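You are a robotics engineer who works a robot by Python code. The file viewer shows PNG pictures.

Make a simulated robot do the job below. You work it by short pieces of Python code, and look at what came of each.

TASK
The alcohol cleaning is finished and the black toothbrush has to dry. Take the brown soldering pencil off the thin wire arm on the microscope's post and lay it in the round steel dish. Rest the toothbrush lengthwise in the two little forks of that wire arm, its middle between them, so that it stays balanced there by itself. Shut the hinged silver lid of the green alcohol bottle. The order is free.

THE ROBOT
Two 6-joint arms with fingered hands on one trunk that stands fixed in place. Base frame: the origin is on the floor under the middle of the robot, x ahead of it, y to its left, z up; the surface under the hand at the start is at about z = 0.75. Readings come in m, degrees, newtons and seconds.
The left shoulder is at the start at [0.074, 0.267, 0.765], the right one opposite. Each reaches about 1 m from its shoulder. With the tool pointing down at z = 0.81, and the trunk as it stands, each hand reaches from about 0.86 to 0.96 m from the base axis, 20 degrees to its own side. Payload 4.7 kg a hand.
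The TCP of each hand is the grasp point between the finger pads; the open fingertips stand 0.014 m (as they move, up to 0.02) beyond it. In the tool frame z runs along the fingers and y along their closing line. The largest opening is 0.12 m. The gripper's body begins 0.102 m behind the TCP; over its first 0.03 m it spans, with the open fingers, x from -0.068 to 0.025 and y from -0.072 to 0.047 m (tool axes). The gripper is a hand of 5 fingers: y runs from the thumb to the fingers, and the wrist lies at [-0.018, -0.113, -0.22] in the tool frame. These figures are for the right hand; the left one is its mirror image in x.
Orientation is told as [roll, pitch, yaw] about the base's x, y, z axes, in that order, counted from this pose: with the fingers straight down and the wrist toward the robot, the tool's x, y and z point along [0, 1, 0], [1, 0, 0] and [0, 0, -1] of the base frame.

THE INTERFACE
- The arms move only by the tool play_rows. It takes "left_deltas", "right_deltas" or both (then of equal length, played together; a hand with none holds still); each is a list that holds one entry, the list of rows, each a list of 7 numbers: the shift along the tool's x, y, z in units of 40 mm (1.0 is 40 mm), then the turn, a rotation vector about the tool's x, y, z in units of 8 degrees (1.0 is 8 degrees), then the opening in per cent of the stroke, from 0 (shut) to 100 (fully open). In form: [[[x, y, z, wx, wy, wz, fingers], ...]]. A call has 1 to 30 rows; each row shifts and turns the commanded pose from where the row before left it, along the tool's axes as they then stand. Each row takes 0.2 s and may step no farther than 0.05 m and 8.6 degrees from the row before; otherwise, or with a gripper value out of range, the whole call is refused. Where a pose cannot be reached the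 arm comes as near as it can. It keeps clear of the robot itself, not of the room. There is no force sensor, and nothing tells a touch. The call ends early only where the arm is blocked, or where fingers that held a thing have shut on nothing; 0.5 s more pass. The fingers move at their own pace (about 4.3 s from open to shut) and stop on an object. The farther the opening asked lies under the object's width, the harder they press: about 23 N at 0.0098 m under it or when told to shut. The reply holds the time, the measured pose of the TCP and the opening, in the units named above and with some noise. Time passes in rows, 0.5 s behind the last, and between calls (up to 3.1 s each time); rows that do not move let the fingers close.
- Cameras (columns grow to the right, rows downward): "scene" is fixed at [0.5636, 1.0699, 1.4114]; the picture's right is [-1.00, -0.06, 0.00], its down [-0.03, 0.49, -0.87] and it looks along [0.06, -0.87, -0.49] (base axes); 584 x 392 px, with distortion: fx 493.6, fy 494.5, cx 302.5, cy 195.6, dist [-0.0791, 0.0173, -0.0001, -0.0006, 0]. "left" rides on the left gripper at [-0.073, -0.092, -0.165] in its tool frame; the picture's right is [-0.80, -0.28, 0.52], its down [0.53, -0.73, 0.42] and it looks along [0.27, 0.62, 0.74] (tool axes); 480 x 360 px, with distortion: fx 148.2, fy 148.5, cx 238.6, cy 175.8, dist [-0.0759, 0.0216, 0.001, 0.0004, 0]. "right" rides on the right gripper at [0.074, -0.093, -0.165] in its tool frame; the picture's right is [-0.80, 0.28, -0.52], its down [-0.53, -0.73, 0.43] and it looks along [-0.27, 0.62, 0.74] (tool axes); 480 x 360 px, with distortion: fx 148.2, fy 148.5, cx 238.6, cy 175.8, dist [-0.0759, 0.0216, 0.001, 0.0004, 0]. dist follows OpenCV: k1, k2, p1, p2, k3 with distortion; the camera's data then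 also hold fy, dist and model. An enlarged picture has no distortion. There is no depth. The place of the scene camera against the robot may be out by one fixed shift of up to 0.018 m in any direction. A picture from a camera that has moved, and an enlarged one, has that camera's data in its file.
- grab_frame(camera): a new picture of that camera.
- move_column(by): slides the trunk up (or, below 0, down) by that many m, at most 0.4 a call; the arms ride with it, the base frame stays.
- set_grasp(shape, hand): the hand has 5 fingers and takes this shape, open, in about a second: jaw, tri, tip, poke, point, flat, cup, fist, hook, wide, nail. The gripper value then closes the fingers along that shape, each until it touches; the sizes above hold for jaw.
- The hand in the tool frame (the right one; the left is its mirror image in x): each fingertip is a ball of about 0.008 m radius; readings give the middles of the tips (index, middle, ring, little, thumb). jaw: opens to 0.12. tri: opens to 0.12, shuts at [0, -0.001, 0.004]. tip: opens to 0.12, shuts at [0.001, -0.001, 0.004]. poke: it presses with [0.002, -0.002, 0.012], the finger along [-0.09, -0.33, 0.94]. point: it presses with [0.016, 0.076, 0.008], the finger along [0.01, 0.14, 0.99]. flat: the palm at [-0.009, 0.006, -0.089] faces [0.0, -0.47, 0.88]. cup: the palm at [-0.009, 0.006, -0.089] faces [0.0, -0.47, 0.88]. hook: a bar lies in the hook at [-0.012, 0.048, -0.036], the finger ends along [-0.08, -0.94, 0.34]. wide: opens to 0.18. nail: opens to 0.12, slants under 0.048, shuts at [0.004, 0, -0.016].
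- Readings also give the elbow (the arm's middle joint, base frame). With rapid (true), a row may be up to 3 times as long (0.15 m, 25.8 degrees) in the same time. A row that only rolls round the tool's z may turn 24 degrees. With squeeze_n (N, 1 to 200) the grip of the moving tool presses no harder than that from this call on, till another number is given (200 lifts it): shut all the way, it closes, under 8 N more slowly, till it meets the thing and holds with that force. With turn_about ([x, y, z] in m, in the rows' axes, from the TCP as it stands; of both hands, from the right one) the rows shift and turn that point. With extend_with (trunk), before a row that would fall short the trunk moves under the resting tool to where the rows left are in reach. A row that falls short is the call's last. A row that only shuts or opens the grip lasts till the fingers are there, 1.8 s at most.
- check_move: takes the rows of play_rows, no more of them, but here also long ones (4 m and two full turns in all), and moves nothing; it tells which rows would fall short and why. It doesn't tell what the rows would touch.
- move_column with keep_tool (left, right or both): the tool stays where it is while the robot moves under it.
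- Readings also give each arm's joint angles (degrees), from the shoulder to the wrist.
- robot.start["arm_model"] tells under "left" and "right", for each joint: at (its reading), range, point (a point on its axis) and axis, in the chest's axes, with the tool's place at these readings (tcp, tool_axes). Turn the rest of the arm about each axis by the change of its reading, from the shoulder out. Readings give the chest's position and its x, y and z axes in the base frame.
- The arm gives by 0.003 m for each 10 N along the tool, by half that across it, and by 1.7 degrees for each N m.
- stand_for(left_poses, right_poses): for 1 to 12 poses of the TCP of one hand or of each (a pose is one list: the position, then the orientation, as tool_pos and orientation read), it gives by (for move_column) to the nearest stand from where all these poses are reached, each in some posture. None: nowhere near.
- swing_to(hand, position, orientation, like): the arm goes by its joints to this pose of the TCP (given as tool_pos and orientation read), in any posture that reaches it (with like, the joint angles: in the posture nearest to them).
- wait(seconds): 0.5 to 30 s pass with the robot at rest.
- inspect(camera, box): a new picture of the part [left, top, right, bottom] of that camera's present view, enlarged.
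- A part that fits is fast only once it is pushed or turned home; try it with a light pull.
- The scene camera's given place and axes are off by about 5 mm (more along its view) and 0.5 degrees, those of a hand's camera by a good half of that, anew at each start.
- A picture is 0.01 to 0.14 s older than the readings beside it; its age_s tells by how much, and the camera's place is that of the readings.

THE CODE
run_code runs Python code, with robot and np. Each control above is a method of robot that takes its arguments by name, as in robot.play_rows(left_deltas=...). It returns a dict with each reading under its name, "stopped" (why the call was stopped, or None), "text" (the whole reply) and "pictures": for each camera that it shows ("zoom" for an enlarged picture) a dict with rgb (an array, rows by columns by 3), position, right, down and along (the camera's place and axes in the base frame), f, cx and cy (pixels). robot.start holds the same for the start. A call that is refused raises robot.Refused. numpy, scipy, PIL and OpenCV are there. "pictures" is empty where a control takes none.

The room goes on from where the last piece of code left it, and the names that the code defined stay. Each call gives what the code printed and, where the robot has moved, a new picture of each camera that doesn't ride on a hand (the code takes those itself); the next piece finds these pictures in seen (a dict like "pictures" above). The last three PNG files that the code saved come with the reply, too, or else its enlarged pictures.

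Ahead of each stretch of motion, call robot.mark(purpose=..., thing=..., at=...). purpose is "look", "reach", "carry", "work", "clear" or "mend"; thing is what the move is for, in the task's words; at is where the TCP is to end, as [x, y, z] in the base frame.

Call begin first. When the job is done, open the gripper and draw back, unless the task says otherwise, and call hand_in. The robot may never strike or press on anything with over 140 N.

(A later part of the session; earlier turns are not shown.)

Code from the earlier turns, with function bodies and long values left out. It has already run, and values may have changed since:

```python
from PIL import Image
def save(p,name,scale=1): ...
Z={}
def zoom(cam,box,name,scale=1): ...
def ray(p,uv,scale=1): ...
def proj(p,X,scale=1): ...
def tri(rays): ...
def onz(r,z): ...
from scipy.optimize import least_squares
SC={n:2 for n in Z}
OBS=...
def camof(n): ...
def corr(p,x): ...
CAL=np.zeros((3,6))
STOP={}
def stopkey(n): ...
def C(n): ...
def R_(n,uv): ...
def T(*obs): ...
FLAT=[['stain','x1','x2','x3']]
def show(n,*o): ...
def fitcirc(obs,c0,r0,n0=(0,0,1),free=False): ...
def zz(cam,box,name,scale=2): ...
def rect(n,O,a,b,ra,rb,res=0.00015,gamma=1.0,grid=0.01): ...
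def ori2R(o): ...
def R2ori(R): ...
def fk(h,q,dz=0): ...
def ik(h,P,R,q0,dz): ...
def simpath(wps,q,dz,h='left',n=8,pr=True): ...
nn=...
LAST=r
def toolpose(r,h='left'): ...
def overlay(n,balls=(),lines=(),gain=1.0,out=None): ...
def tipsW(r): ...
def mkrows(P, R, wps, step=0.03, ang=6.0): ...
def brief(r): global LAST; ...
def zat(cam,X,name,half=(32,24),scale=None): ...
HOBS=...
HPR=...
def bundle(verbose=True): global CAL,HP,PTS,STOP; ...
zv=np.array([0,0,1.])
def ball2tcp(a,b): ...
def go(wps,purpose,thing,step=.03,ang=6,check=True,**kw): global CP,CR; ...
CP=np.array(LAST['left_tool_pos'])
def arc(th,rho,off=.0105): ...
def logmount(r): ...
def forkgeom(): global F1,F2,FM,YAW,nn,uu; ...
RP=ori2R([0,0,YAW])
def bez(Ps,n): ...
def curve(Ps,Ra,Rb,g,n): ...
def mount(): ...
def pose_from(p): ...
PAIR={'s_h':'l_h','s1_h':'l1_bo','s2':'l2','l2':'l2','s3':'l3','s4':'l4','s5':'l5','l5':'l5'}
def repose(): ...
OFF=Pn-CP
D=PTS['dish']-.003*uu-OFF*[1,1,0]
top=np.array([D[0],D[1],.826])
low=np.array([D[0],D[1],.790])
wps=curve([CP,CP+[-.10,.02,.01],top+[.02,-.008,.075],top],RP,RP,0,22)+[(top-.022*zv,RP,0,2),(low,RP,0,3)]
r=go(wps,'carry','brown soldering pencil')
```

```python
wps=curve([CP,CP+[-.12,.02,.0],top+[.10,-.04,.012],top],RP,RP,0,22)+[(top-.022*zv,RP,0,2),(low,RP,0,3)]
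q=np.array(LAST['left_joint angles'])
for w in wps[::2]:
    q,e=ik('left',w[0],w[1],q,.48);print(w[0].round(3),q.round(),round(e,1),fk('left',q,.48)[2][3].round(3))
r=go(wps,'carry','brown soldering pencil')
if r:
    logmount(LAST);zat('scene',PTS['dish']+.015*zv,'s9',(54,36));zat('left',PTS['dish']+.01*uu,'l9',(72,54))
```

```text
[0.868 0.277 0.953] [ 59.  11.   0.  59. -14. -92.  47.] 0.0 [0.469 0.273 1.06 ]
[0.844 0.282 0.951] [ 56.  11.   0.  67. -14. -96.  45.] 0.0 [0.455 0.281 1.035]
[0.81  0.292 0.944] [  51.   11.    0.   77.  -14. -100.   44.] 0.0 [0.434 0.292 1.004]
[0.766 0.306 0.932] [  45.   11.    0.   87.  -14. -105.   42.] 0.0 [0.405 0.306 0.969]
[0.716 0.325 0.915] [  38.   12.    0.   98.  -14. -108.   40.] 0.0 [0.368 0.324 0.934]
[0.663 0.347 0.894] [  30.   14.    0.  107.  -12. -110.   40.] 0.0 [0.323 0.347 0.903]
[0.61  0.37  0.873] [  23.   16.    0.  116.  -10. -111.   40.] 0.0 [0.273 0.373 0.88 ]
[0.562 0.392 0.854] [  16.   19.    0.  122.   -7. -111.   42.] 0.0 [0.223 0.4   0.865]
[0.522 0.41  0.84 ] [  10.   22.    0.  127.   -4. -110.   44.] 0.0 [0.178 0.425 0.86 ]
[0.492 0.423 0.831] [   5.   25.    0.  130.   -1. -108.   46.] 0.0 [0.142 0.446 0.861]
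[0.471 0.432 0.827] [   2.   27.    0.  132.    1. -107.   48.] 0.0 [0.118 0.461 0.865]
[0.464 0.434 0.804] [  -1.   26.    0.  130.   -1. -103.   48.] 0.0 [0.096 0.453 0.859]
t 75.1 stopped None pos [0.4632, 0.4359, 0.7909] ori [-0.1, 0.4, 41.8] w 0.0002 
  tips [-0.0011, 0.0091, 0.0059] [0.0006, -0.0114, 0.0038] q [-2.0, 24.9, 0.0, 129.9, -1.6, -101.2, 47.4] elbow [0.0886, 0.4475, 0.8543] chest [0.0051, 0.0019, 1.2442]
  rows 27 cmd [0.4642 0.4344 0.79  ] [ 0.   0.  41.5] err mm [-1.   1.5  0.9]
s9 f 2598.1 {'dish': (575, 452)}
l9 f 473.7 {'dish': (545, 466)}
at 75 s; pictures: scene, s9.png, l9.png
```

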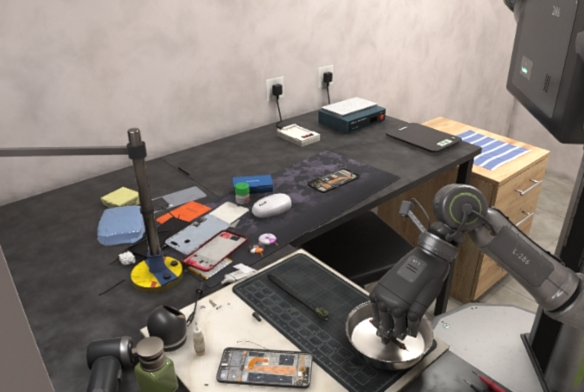

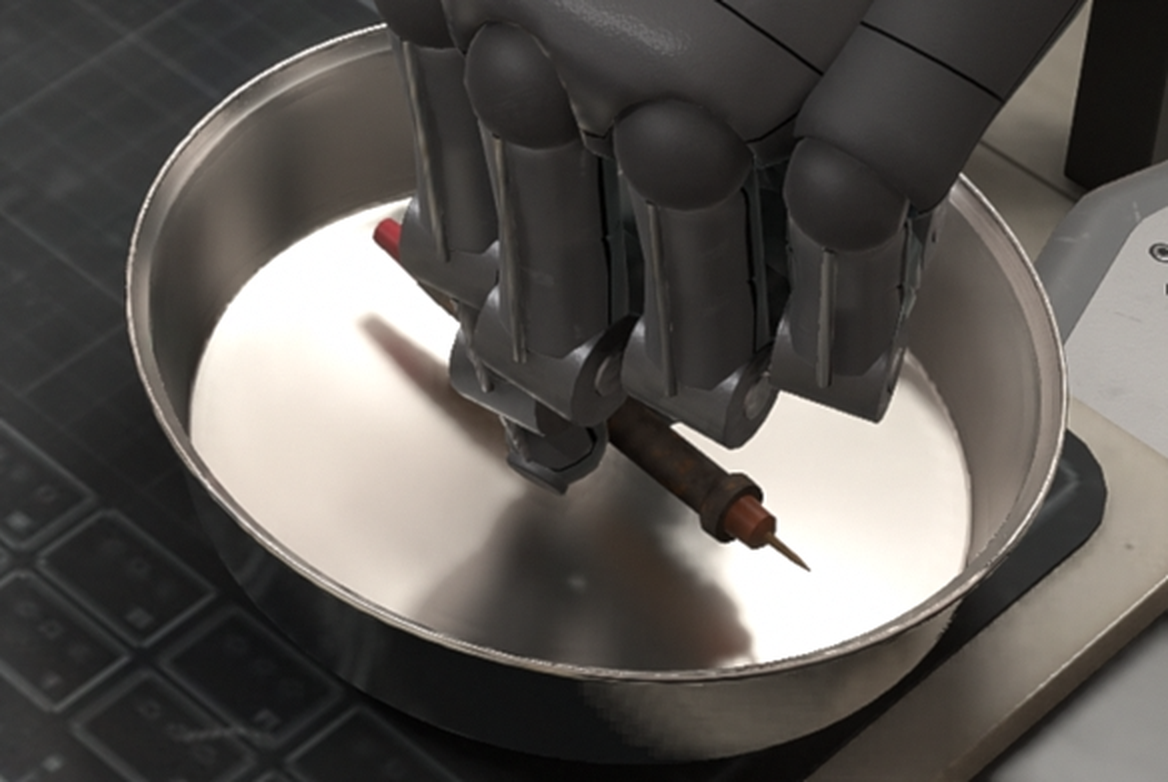

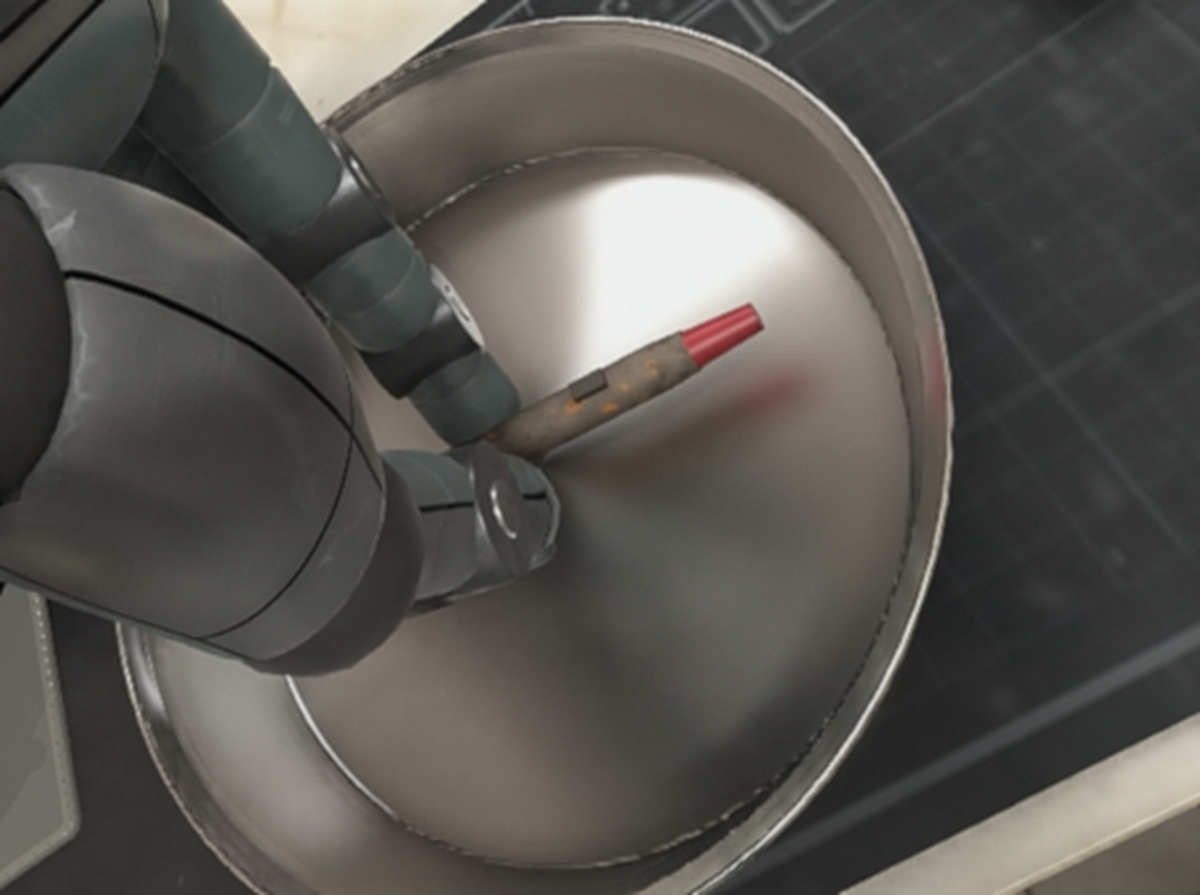

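```python
a=show('red',('s9',(384,231)),('l9',(758,315)));b=show('red mirror',('s9',(366,320)),('l9',(806,377)));print('floor',(a+b)[2]/2,'height',(a-b)[2]/2)
r=go([(CP-.0055*zv,RP,0,3),(CP-.0055*zv,RP,8,1),(CP-.0055*zv,RP,20,2)],'carry','brown soldering pencil',check=False);logmount(LAST)
zat('scene',PTS['dish']+.015*zv,'s10',(54,36));zat('left',PTS['dish']+.01*uu,'l10',(72,54))
```

```text
red [0.497  0.3967 0.784 ] [0.4, 0.4]
red mirror [0.4965 0.3949 0.761 ] [1.8, 1.8]
floor 0.7724770378905175 height 0.01148344994064826
t 77.9 stopped None pos [0.464, 0.4358, 0.7874] ori [-0.2, 0.3, 41.7] w 0.0277 
  tips [-0.0002, 0.0173, 0.0037] [0.0, -0.0172, 0.0017] q [-2.2, 24.5, 0.0, 129.4, -1.9, -100.4, 47.2] elbow [0.0859, 0.4459, 0.8566] chest [0.0048, 0.0016, 1.2441]
  rows 6 cmd [0.4642 0.4344 0.7845] [ 0.   0.  41.5] err mm [-0.2  1.4  2.9]
s10 f 2598.1 {'dish': (575, 452)}
l10 f 474.1 {'dish': (544, 463)}
at 78 s; pictures: scene, s10.png, l10.png
```

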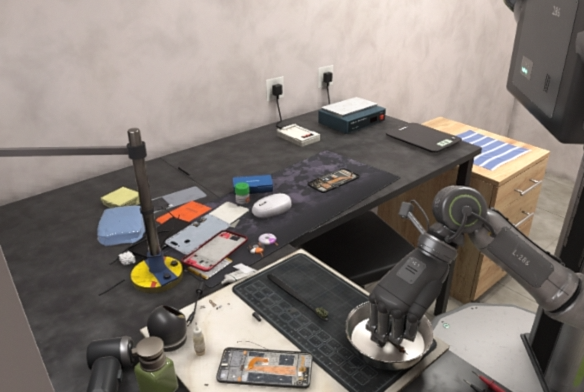

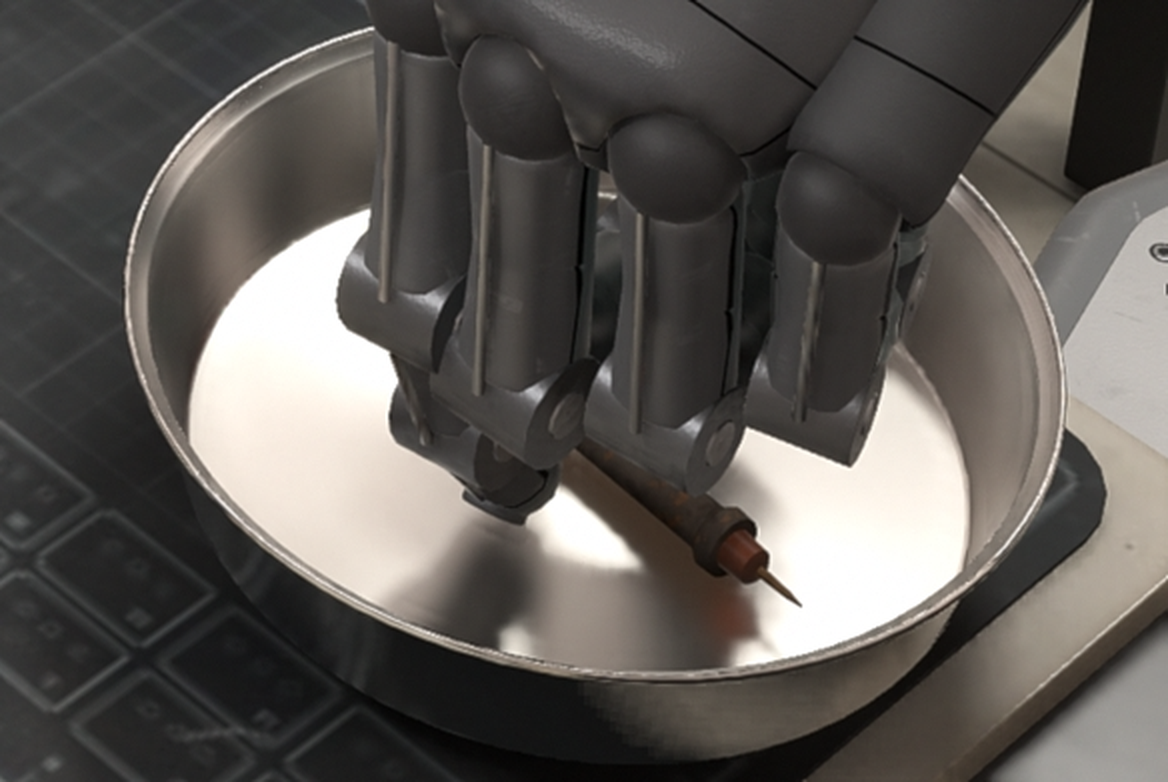

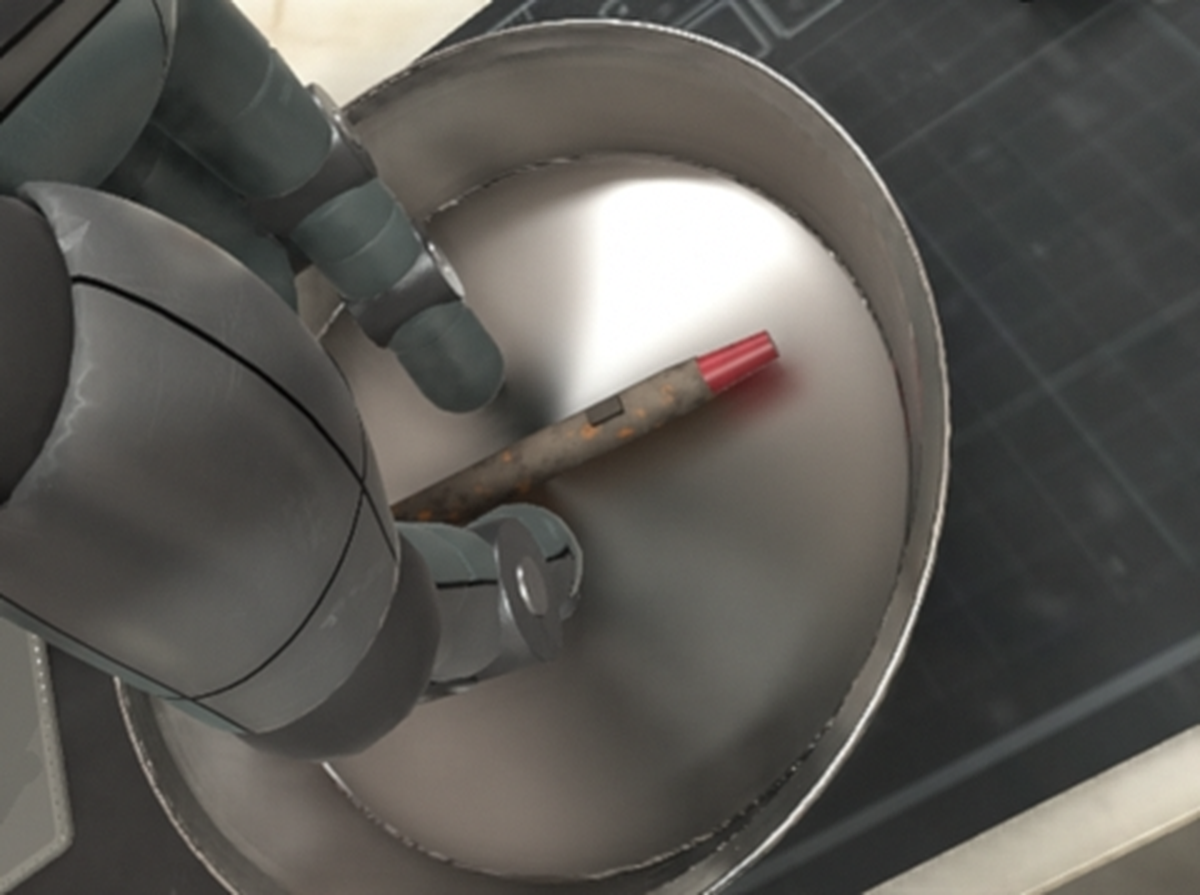

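```python
t1=CP+.030*zv;t2=CP+.052*zv+np.array([.016,-.012,0])
r=go([(t1,RP,20,3),(t2,RP,20,2)],'clear','brown soldering pencil');logmount(LAST)
robot.mark(purpose='reach',thing='black toothbrush',at=[.642,.308,.80])
r=robot.set_grasp(shape='nail',hand='left');brief(r);print(r['left_fingertips'])
zz('scene',[152,198,190,224],'s11f');zat('scene',PTS['dish']+.035*zv,'s11',(75,50))
p=robot.grab_frame(camera='left')['pictures']['left'];save(p,'l11f.png',2.5)
```

```text
t 79.0 stopped stopped in row 4 (left hand): the held thing left the tool; the commanded pose is now the measured one pos [0.4639, 0.4349, 0.8167] ori [-0.1, 0.3, 41.8] w 0.0212 
  tips [0.0, 0.0196, 0.0044] [0.0, -0.0218, 0.0039] q [-0.1, 27.1, 0.0, 132.7, 0.5, -105.9, 48.6] elbow [0.1017, 0.4636, 0.8656] chest [0.0052, 0.002, 1.2441]
  rows 5 cmd [0.4802 0.4224 0.8365] [ 0.   0.  41.5] err mm [-16.3  12.5 -19.8]
time_s: 79.0
left_tool_pos: [0.4639, 0.4349, 0.8167]
left_orientation: [-0.1, 0.3, 41.8]
left_gripper_width: 0.0212
left_shape: tip
left_fingertips: [[0.0, 0.0196, 0.0044], [0.011, -0.0049, -0.0553], [0.0302, -0.0085, -0.0671], [0.0429, -0.0103, -0.0741], [0.0, -0.0218, 0.0039]]
left_joint angles: [-0.1, 27.1, 0.0, 132.7, 0.5, -105.9, 48.6]
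left_elbow: [0.1017, 0.4636, 0.8656]
right_tool_pos: [0.7095, 0.0127, 1.542]
right_orientation: [-0.1, 0.1, 0.0]
right_gripper_width: 0.1198
right_shape: jaw
right_fingertips: [[0.0066, 0.068, 0.0044], [-0.013, 0.0673, 0.0046], [-0.0329, 0.0694, 0.0], [-0.051, 0.0666, -0.0228], [0.0006, -0.0692, 0.0026]]
right_joint angles: [123.4, 9.8, 0.0, 31.5, 14.1, -114.2, 24.0]
right_elbow: [0.4259, -0.1251, 1.5111]
left joints allow a turn about the tool's z of: [150.0, -10.0]
trunk travel left (down, up): [-0.721, 0.219]
chest position: [0.0052, 0.002, 1.2441]
chest axes: [[1.0, 0.0, -0.0036], [0.0, 1.0, -0.0018], [0.0036, 0.0018, 1.0]]
stopped in row 4 (left hand): the held thing left the tool; the commanded pose is now the measured one
t 79.9 stopped None pos [0.464, 0.4348, 0.8169] ori [-0.1, 0.3, 41.7] w 0.1139 
  tips [-0.0003, 0.0612, 0.0044] [-0.0003, -0.0681, 0.003] q [0.0, 27.2, 0.0, 132.7, 0.5, -106.0, 48.6] elbow [0.1017, 0.4636, 0.8656] chest [0.0052, 0.0019, 1.2442]
[[-0.0003, 0.0612, 0.0044], [0.0094, -0.0042, -0.0562], [0.0302, -0.0085, -0.0671], [0.0429, -0.0103, -0.0741], [-0.0003, -0.0681, 0.003]]
s11 f 1873.0 {'dish': (567, 502), 'bcorner': (1047, 544)}
at 80 s; pictures: scene, s11f.png, s11.png, l11f.png
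```

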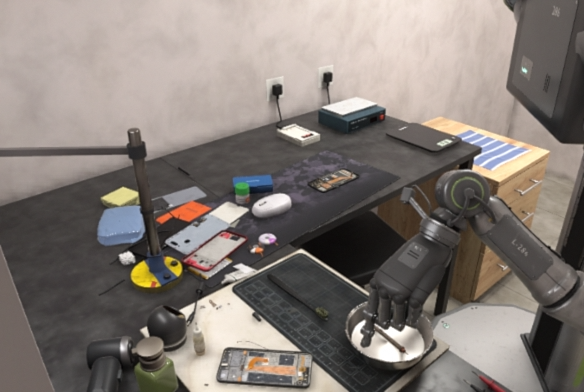

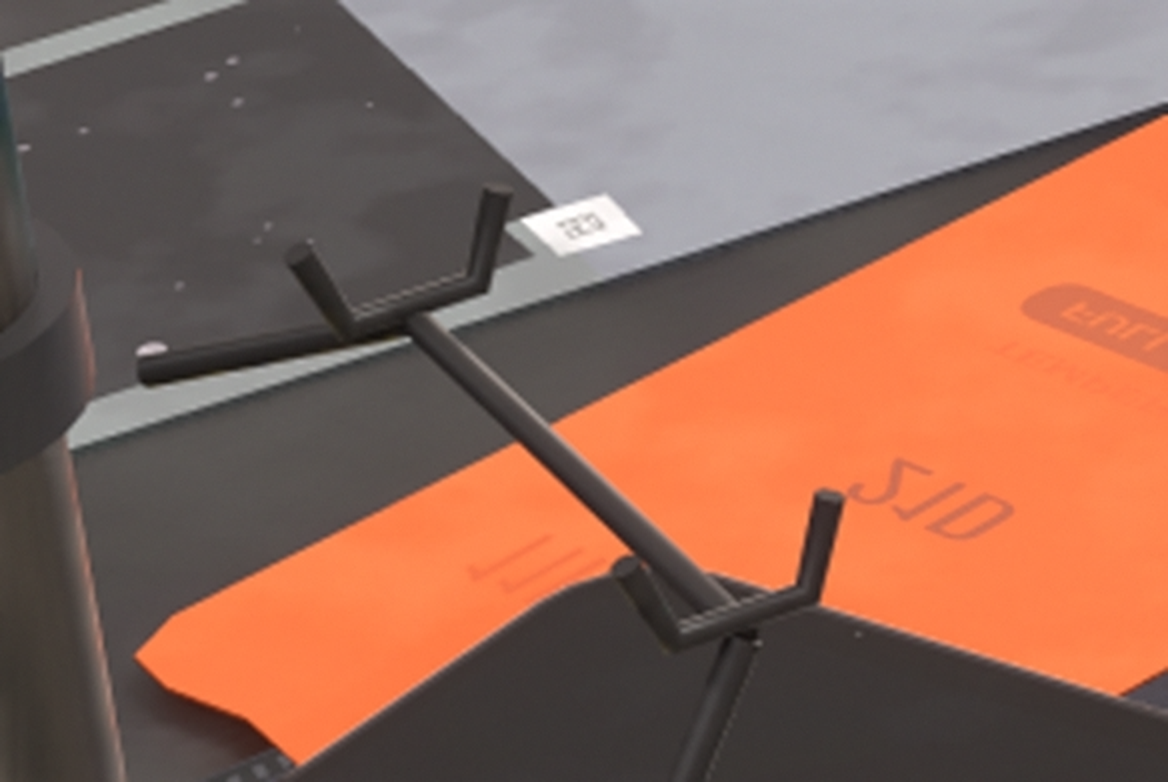

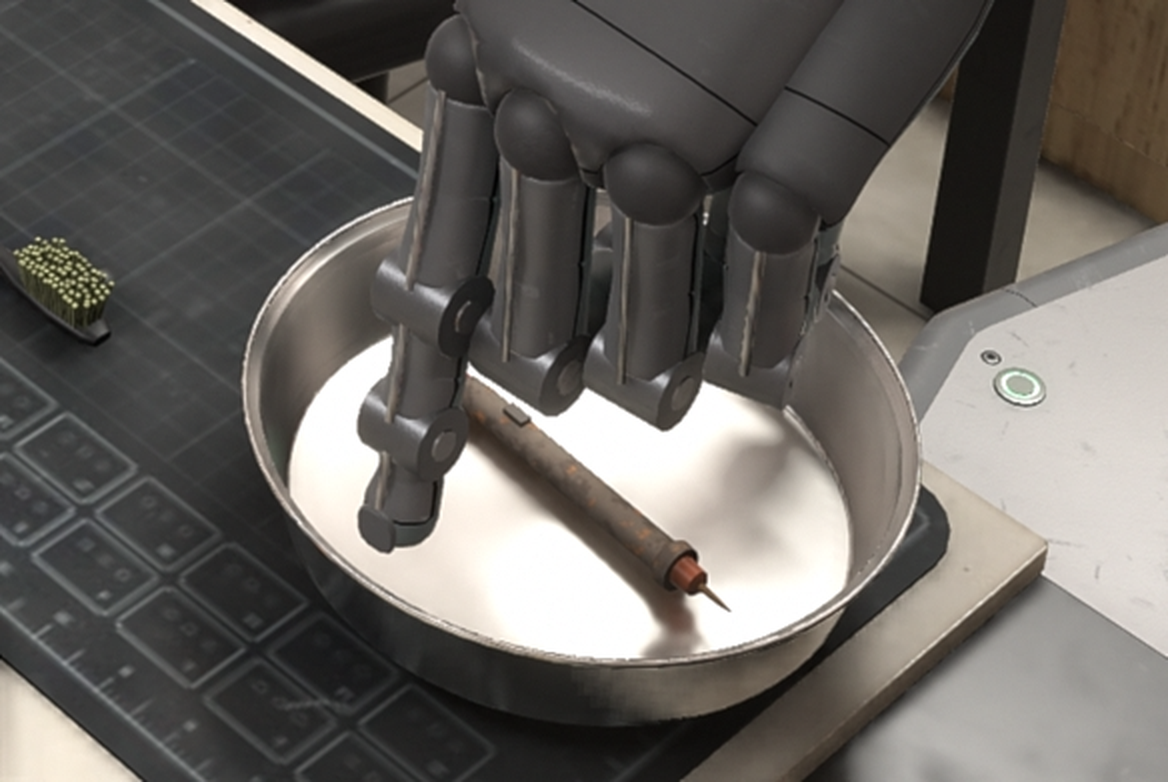

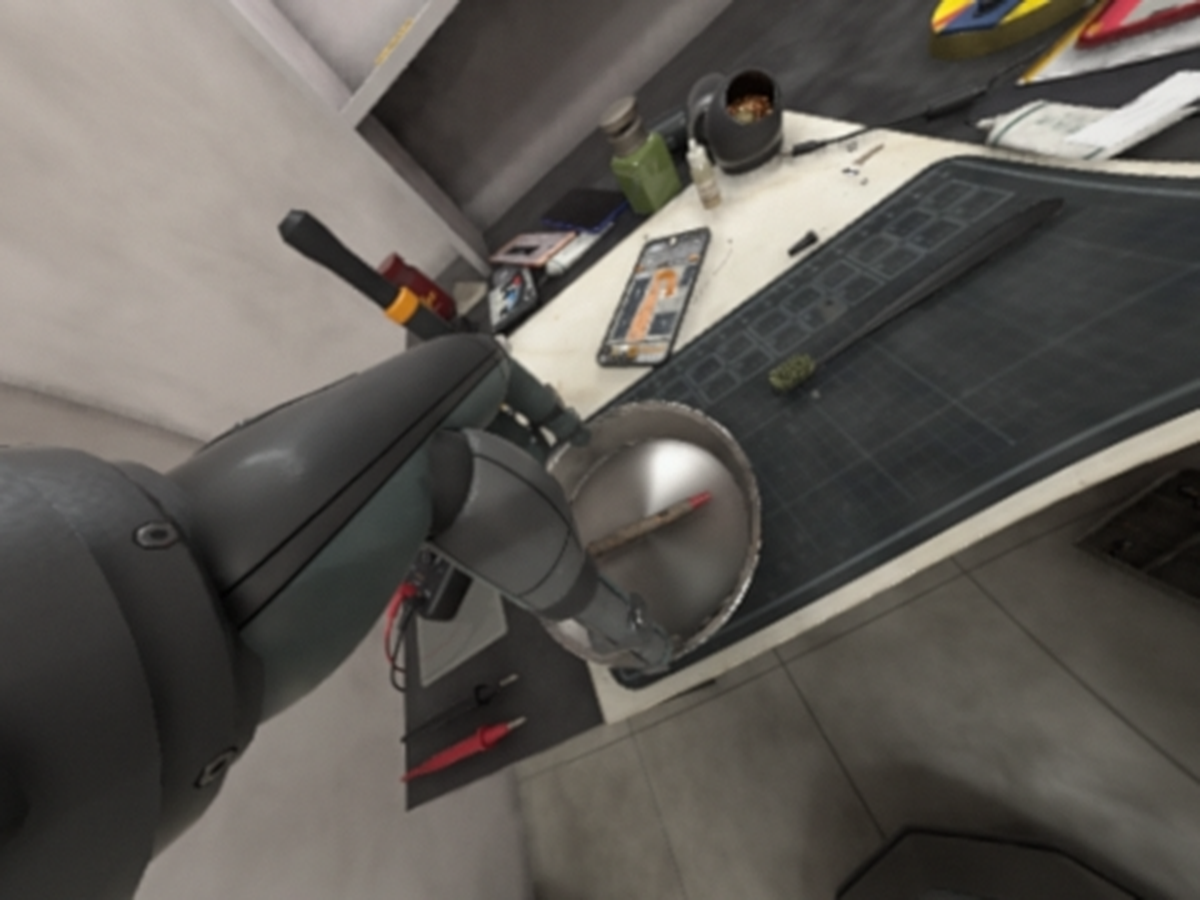

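```python
logmount(LAST)
def onplane(r,P,n):
    o,d=r;return o+d*((np.array(P)-o)@n)/(d@n)
for nm,F,uvs in [('F2',F2,[(297,255),(350,328),(479,282),(499,190)]),('F1',F1,[(625,570),(677,640),(812,595),(829,496)])]:
    for uv in uvs:
        X=onplane(R_('s11f',uv),F,uu)-F;print(nm,round(X@nn*1000,1),round(X[2]*1000,1))
print('wire dia',29/2/Z['s11f']['f']*((F1-C('s11f')['position'])@C('s11f')['along']))
print('rim now',[np.linalg.norm((onz(R_('s11',uv),.8015)-PTS['dish'])[:2]).round(4) for uv in [(241,385),(922,460),(620,667)]],'before',[np.linalg.norm((onz(R_('s_di',uv),.8015)-PTS['dish'])[:2]).round(4) for uv in [(157,315),(909,380),(590,618)]])
zz('left',[300,70,435,165],'l11',2.5);zz('left',[335,85,405,135],'l11b',2.5)
save({'rgb':np.clip(np.array(Z['l11']['rgb'])*1.6,0,255)},'l11.png',2.5)
print({k:proj(C('l11'),PTS[k],2.5).round() for k in ['stain','x1','x2','x3']})
bh=show('head',('s_br',(894,671)),('l_br',(414,631)));bt=show('tail',('l_br',(542,133)),('r_br',(856,273)))
bm=(bh+bt)/2;bm[2]=PTS['stain'][2]+.004;bu=(bt-bh)*[1,1,0];bu/=np.linalg.norm(bu);bn=np.array([-bu[1],bu[0],0])
ims=[rect(n,bm,bu,bn,(-.1,.1),(-.016,.016),gamma=g) for n,g in [('s_br',2.3),('l_br',2.3),('r_br',2.3),('l11',1.6)]]
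Image.fromarray(np.vstack(ims)).save('rb.png')
for n in ['s_br','l_br','r_br','l11']:
    d=C(n)['position']-bm;print(n,d@bu,d@bn,d[2])
```

```text
F2 7.0 0.2
F2 4.3 -6.3
F2 -4.8 -6.1
F2 -7.1 0.1
F1 6.9 -0.2
F1 4.3 -6.4
F1 -5.0 -6.5
F1 -7.0 0.1
wire dia 0.0018358696515977495
rim now [np.float64(0.0751), np.float64(0.0748), np.float64(0.0753)] before [np.float64(0.0745), np.float64(0.0748), np.float64(0.0744)]
{'stain': array([268., 489.]), 'x1': array([681., 170.]), 'x2': array([536., 272.]), 'x3': array([400., 370.])}
head [0.5733 0.376  0.7611] [0.1, 0.1]
tail [0.7005 0.2494 0.7624] [0.2, 0.2]
s_br -0.5769207386044072 0.4881711853865849 0.6398555687686411
l_br -0.3093157505069709 -0.09110973000216488 0.4620883788347039
r_br 0.14502613008849446 -0.17634175978472025 0.4680687787129827
l11 -0.14252369685505745 -0.13330071893108514 0.21866994737308387
at 80 s; pictures: l11b.png, l11.png, rb.png
```

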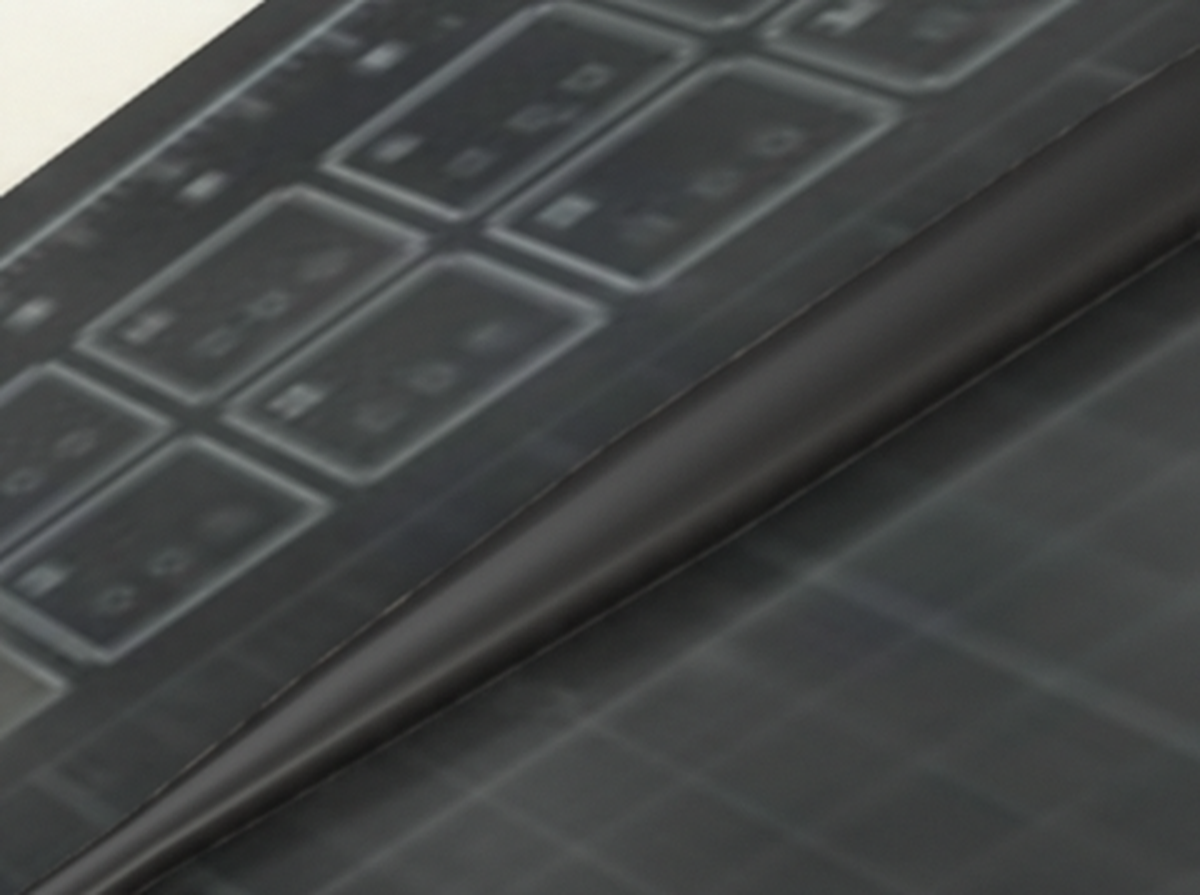

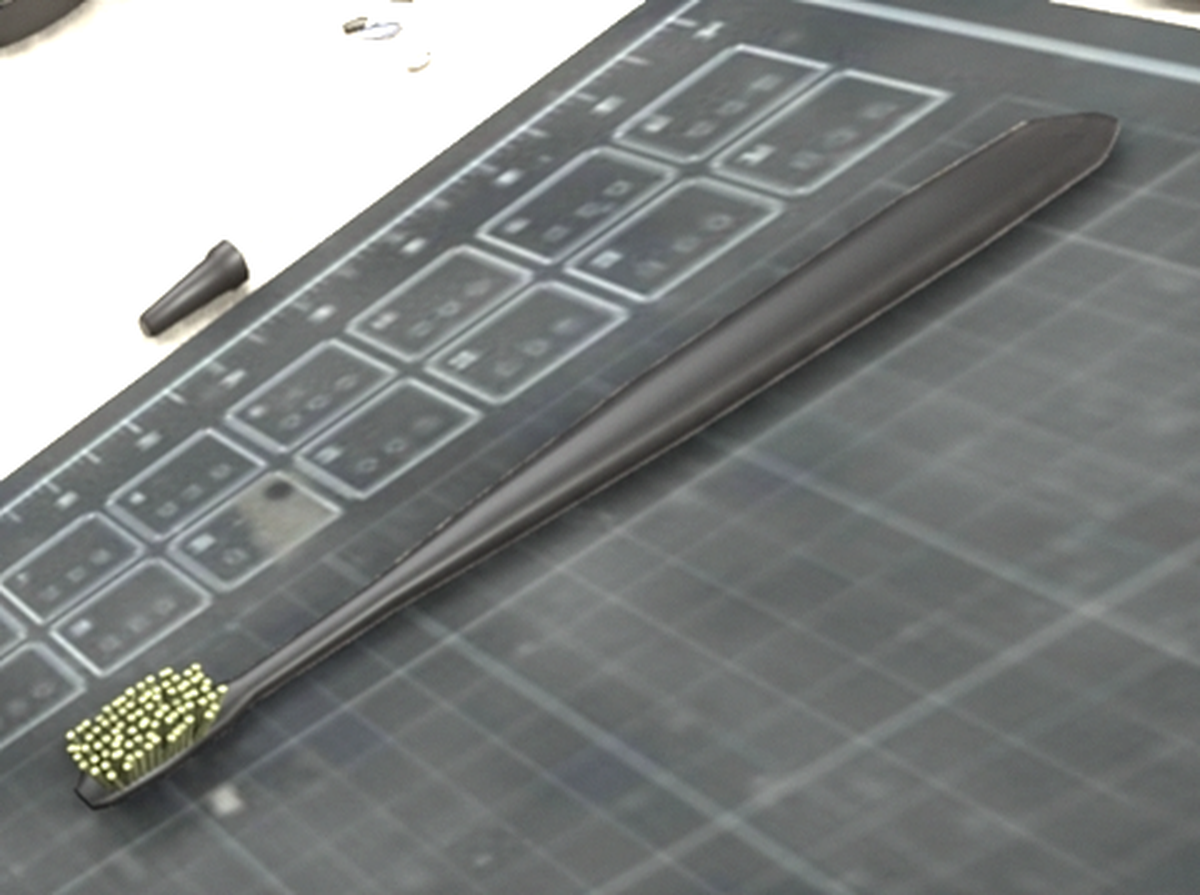

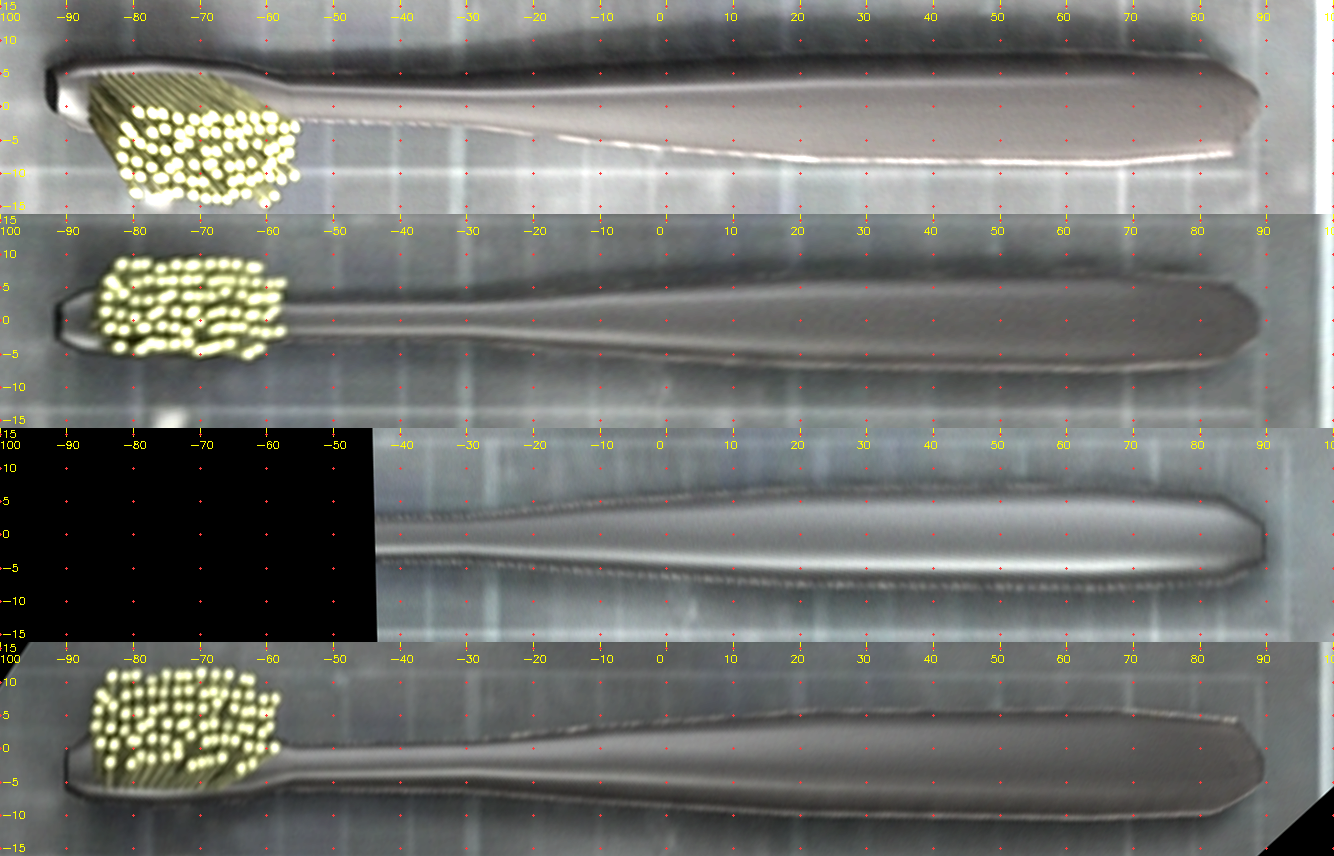

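```python
for k,uv in [('stain',(277,490)),('x1',(692,171)),('x2',(548,274)),('x3',(410,371))]: OBS[k].append(('l11',uv))
OBS['bhead']=[('s_br',(894,671)),('l_br',(414,631)),('l11',(85,800))]
OBS['btail']=[('l_br',(542,133)),('r_br',(856,273)),('l11',(1109,119))]
for k,uv in [('button',(667,376)),('F2n',(766,429)),('F2f',(708,303)),('red',(976,235))]: OBS[k].append(('l6',uv))
OBS['F2n'].append(('l8',(795,442)))
OBS['bolt']=[('l5',(986,518)),('l6',(1024,612)),('l8',(999,583)),('s1_h',(636,480)),('r_arm',(451,627))]
for k,uv in [('F2f',(297,255)),('F2n',(499,190)),('F1f',(625,570)),('F1n',(829,496))]: OBS[k].append(('s11f',uv))
import inspect as _i
def bundle(verbose=True,rs=.15):
    global CAL,STOP,PTS,HP,SP
    names=list(OBS);hn=list(HOBS)
    keys=sorted({stopkey(n) for o in OBS.values() for n,_ in o if n[0]!='s'}|{stopkey(PAIR[o[0]]) for k in hn for o in HOBS[k]})
    X0=np.array([T(*OBS[k])[0] for k in names])
    sig=np.array([[.009,.009,.011]+[np.radians(.4)]*3,[.002,.002,.003]+[np.radians(.22)]*3,[.002,.002,.003]+[np.radians(.22)]*3])
    sk=np.array([.0006]*3+[np.radians(rs)]*3);a=18+6*len(keys);b=a+3*len(names);ki={k:i for i,k in enumerate(keys)};sk_={n:stopkey(n) for n in Z}
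    t,M=mount()
    def res(v,full=False):
        cal=v[:18].reshape(3,6); st=v[18:a].reshape(-1,6); X=v[a:b].reshape(-1,3);H=v[b:].reshape(-1,3)
        r=[(cal/sig).ravel(),(st/sk).ravel()];cache={};pc={};out=[]
        def cc(n):
            if n not in cache: cache[n]=corr(Z[n],cal[camof(n)]+(st[ki[sk_[n]]] if n[0]!='s' else 0))
            return cache[n]
        for k,x in zip(names,X):
            for n,uv in OBS[k]:
                e=(proj(cc(n),x,SC[n])-np.array(uv)); r.append(e/1.5); out.append((k,n,e))
        for k,x in zip(hn,H):
            r.append((x-HPR[k][0])/HPR[k][1])
            for o in HOBS[k]:
                n,uv=o[:2];m=PAIR[n]
                if m not in pc:
                    p=corr(Z[m],st[ki[sk_[m]]]);R=np.stack([p['right'],p['down'],p['along']],1)@M.T;pc[m]=(p['position']-R@t,R)
                P,R=pc[m]
                W=P+R@x;e=proj(cc(n),W,SC[n])-np.array(uv);mm=np.linalg.norm(W-Z[n]['position'])/Z[n]['f']/SC[n]
                r.append(e*mm/.0004);out.append((k,n,e))
        for g in FLAT:
            z=np.array([X[names.index(k)][2] for k in g]); r.append((z-z.mean())/.0002)
        return out if full else np.concatenate(r)
    v0=np.concatenate([CAL.ravel(),np.ravel([STOP.get(k,np.zeros(6)) for k in keys]),X0.ravel(),np.ravel([HPR[k][0] for k in hn])])
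    s=least_squares(res,v0,x_scale=.001,loss='soft_l1',f_scale=2,max_nfev=10)
    v=s.x;CAL=v[:18].reshape(3,6);STOP={k:v[18+6*i:24+6*i] for i,k in enumerate(keys)}
    PTS=dict(zip(names,v[a:b].reshape(-1,3)));HP=dict(zip(hn,v[b:].reshape(-1,3)))
    sd=np.sqrt(np.diag(np.linalg.inv(s.jac.T@s.jac)))
    print('cal mm',CAL[:,:3].ravel()*1000,'\ndeg',np.degrees(CAL[:,3:]).ravel())
    for k,x in STOP.items(): print('  stop',[n for n in Z if sk_[n]==k][0],np.round(x[:3]*1000,1),np.round(np.degrees(x[3:]),2))
    for i,k in enumerate(names):
        if verbose is True or k in verbose: print(k,PTS[k],np.round(sd[a+3*i:][:3]*1000,1))
    print(HP)
    print('big',[(k,n,np.round(e,1)) for k,n,e in res(v,True) if np.abs(e).max()>3],'cost',s.cost)
bundle(['F1n','F1f','F2n','F2f','stain','dish','bhead','btail']);forkgeom()
def brushgeom():
    global bm,bu,bn,RB,MATZ
    MATZ=PTS['stain'][2]
    bh,bt=PTS['bhead'],PTS['btail'];bm=(bh+bt)/2;bu=(bt-bh)*[1,1,0];print('len',np.linalg.norm(bu));bu/=np.linalg.norm(bu);bn=np.array([-bu[1],bu[0],0])
    y=np.degrees(np.arctan2(bn[1],bn[0]));RB=ori2R([0,0,y]);print(bm,y,MATZ)
brushgeom()
CP,CR=pose_from(Z['l11']);CP=(CP+np.array(LAST['left_tool_pos']))/2;print(CP,R2ori(CR))
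pre=bm+.006*bu;pre[2]=MATZ+.038
up=CP+.016*zv
wps=[(up,CR,90,2)]+curve([up,up+[.05,-.035,.02],pre+[-.03,.02,.06],pre],CR,RB,22,17)
r=go(wps,'reach','black toothbrush',squeeze_n=10)
if r:
    logmount(LAST);print(r['left_fingertips']);zat('scene',bm+.02*zv,'s12',(54,36));zat('left',bm+.02*bu+.01*zv,'l12',(60,45))
    for n in ['s12','l12']: overlay(n,[(tipsW(LAST)[0],.008),(tipsW(LAST)[4],.0095)],gain=1.3)
```

```text
cal mm [-9.2445  4.9631  8.1895 -0.2562  2.0826  0.114   2.9872 -2.31   -5.5279] 
deg [ 0.5342 -0.0813  0.1214 -0.1398 -0.0529 -0.1214 -0.0825  0.0202  0.1333]
  stop l_arm [-0.3  0.1 -0. ] [ 0.01 -0.03  0.02]
  stop l_h [-0.1 -0.7 -0.1] [-0.   -0.    0.01]
  stop l11 [-0.3 -0.5  0.5] [ 0.01 -0.08 -0.09]
  stop l3 [-0.1  0.5  0.8] [-0.02  0.02 -0.01]
  stop l1_bo [ 0.1  0.8 -0.1] [-0.02 -0.05 -0.01]
  stop l1_fl [ 0.   0.4 -0.2] [-0.07  0.02  0.02]
  stop l2 [-0.2 -0.4  0.1] [0.06 0.03 0.03]
  stop l6 [ 0.1  0.  -0.1] [ 0.07 -0.03 -0.03]
  stop l8 [-0.5  0.7 -0.1] [-0.07 -0.02  0.02]
  stop l5 [ 0.3 -0.2 -1. ] [-0.01  0.05 -0.04]
  stop r_arm [ 0.2 -0.2 -0.1] [-0.01  0.01  0.02]
stain [0.6463 0.3533 0.7601] [0.7 0.9 0.8]
dish [0.4671 0.4333 0.7716] [0.8 1.  1.1]
F1n [0.8574 0.2884 0.9269] [0.7 0.7 0.8]
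F1f [0.8678 0.2976 0.9266] [0.7 0.7 0.8]
F2n [0.8904 0.2509 0.9267] [0.7 0.8 0.8]
F2f [0.9009 0.2601 0.9267] [0.7 0.8 0.8]
bhead [0.5736 0.3759 0.7609] [0.7 0.9 0.9]
btail [0.7004 0.2485 0.7626] [0.8 0.9 0.9]
{'idip': array([ 0.0062,  0.0637, -0.0173]), 'ipip': array([ 0.0031,  0.0555, -0.0462]), 'tip_': array([ 0.0098, -0.0599, -0.0237]), 'iball': array([0.0001, 0.0674, 0.0024]), 'iball28': array([0.0007, 0.0251, 0.0055]), 'tball28': array([-0.0001, -0.0251,  0.0047]), 'lpip': array([ 0.0587,  0.0152, -0.0502]), 'rpip': array([ 0.0398,  0.0268, -0.0379])}
big [('button', 'r_arm2', array([0.3, 4. ])), ('F2f', 'r_arm2', array([ 0.1, -3. ])), ('btail', 'l_br', array([ 4. , -1.5])), ('tip_', 's1_h', array([-1. , -3.3])), ('lpip', 's1_h', array([-2.8,  3.8])), ('lpip', 's2', array([ 3.3, -2.1]))] cost 61.19855801246491
F1 [0.8626 0.293  0.9268] F2 [0.8957 0.2555 0.9267] FM [0.8791 0.2743 0.9267] yaw 41.39640943427209 41.41153104609004
len 0.17973901546523235
[0.637  0.3122 0.7618] 44.84667898832678 0.7601070858447446
[0.4639 0.4344 0.8167] [-0.0839  0.23   41.7503]
t 84.2 stopped None pos [0.6413, 0.3083, 0.7979] ori [0.4, 0.1, 44.6] w 0.0266 
  tips [-0.0034, 0.0227, -0.0141] [-0.0034, -0.0234, -0.0151] q [21.8, 3.0, 0.0, 104.7, -24.3, -99.5, 41.0] elbow [0.2615, 0.2777, 0.8571] chest [0.0054, 0.0019, 1.2445]
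  rows 19 cmd [0.6412 0.3079 0.7981] [ 0.    0.   44.85] err mm [ 0.1  0.4 -0.2]
[[-0.0034, 0.0227, -0.0141], [0.0099, -0.0054, -0.0561], [0.0302, -0.0085, -0.0671], [0.0429, -0.0103, -0.0741], [-0.0034, -0.0234, -0.0151]]
s12 f 2651.0 {'stain': (510, 636), 'x1': (188, 411), 'x2': (278, 483), 'x3': (372, 559), 'bhead': (919, 741), 'btail': (281, 245)}
l12 f 571.9 {'stain': (355, 397), 'x1': (761, 113), 'x2': (623, 200), 'x3': (492, 282), 'bhead': (103, 751), 'btail': (1035, 218)}
at 84 s; pictures: scene, s12.png, l12.png
```

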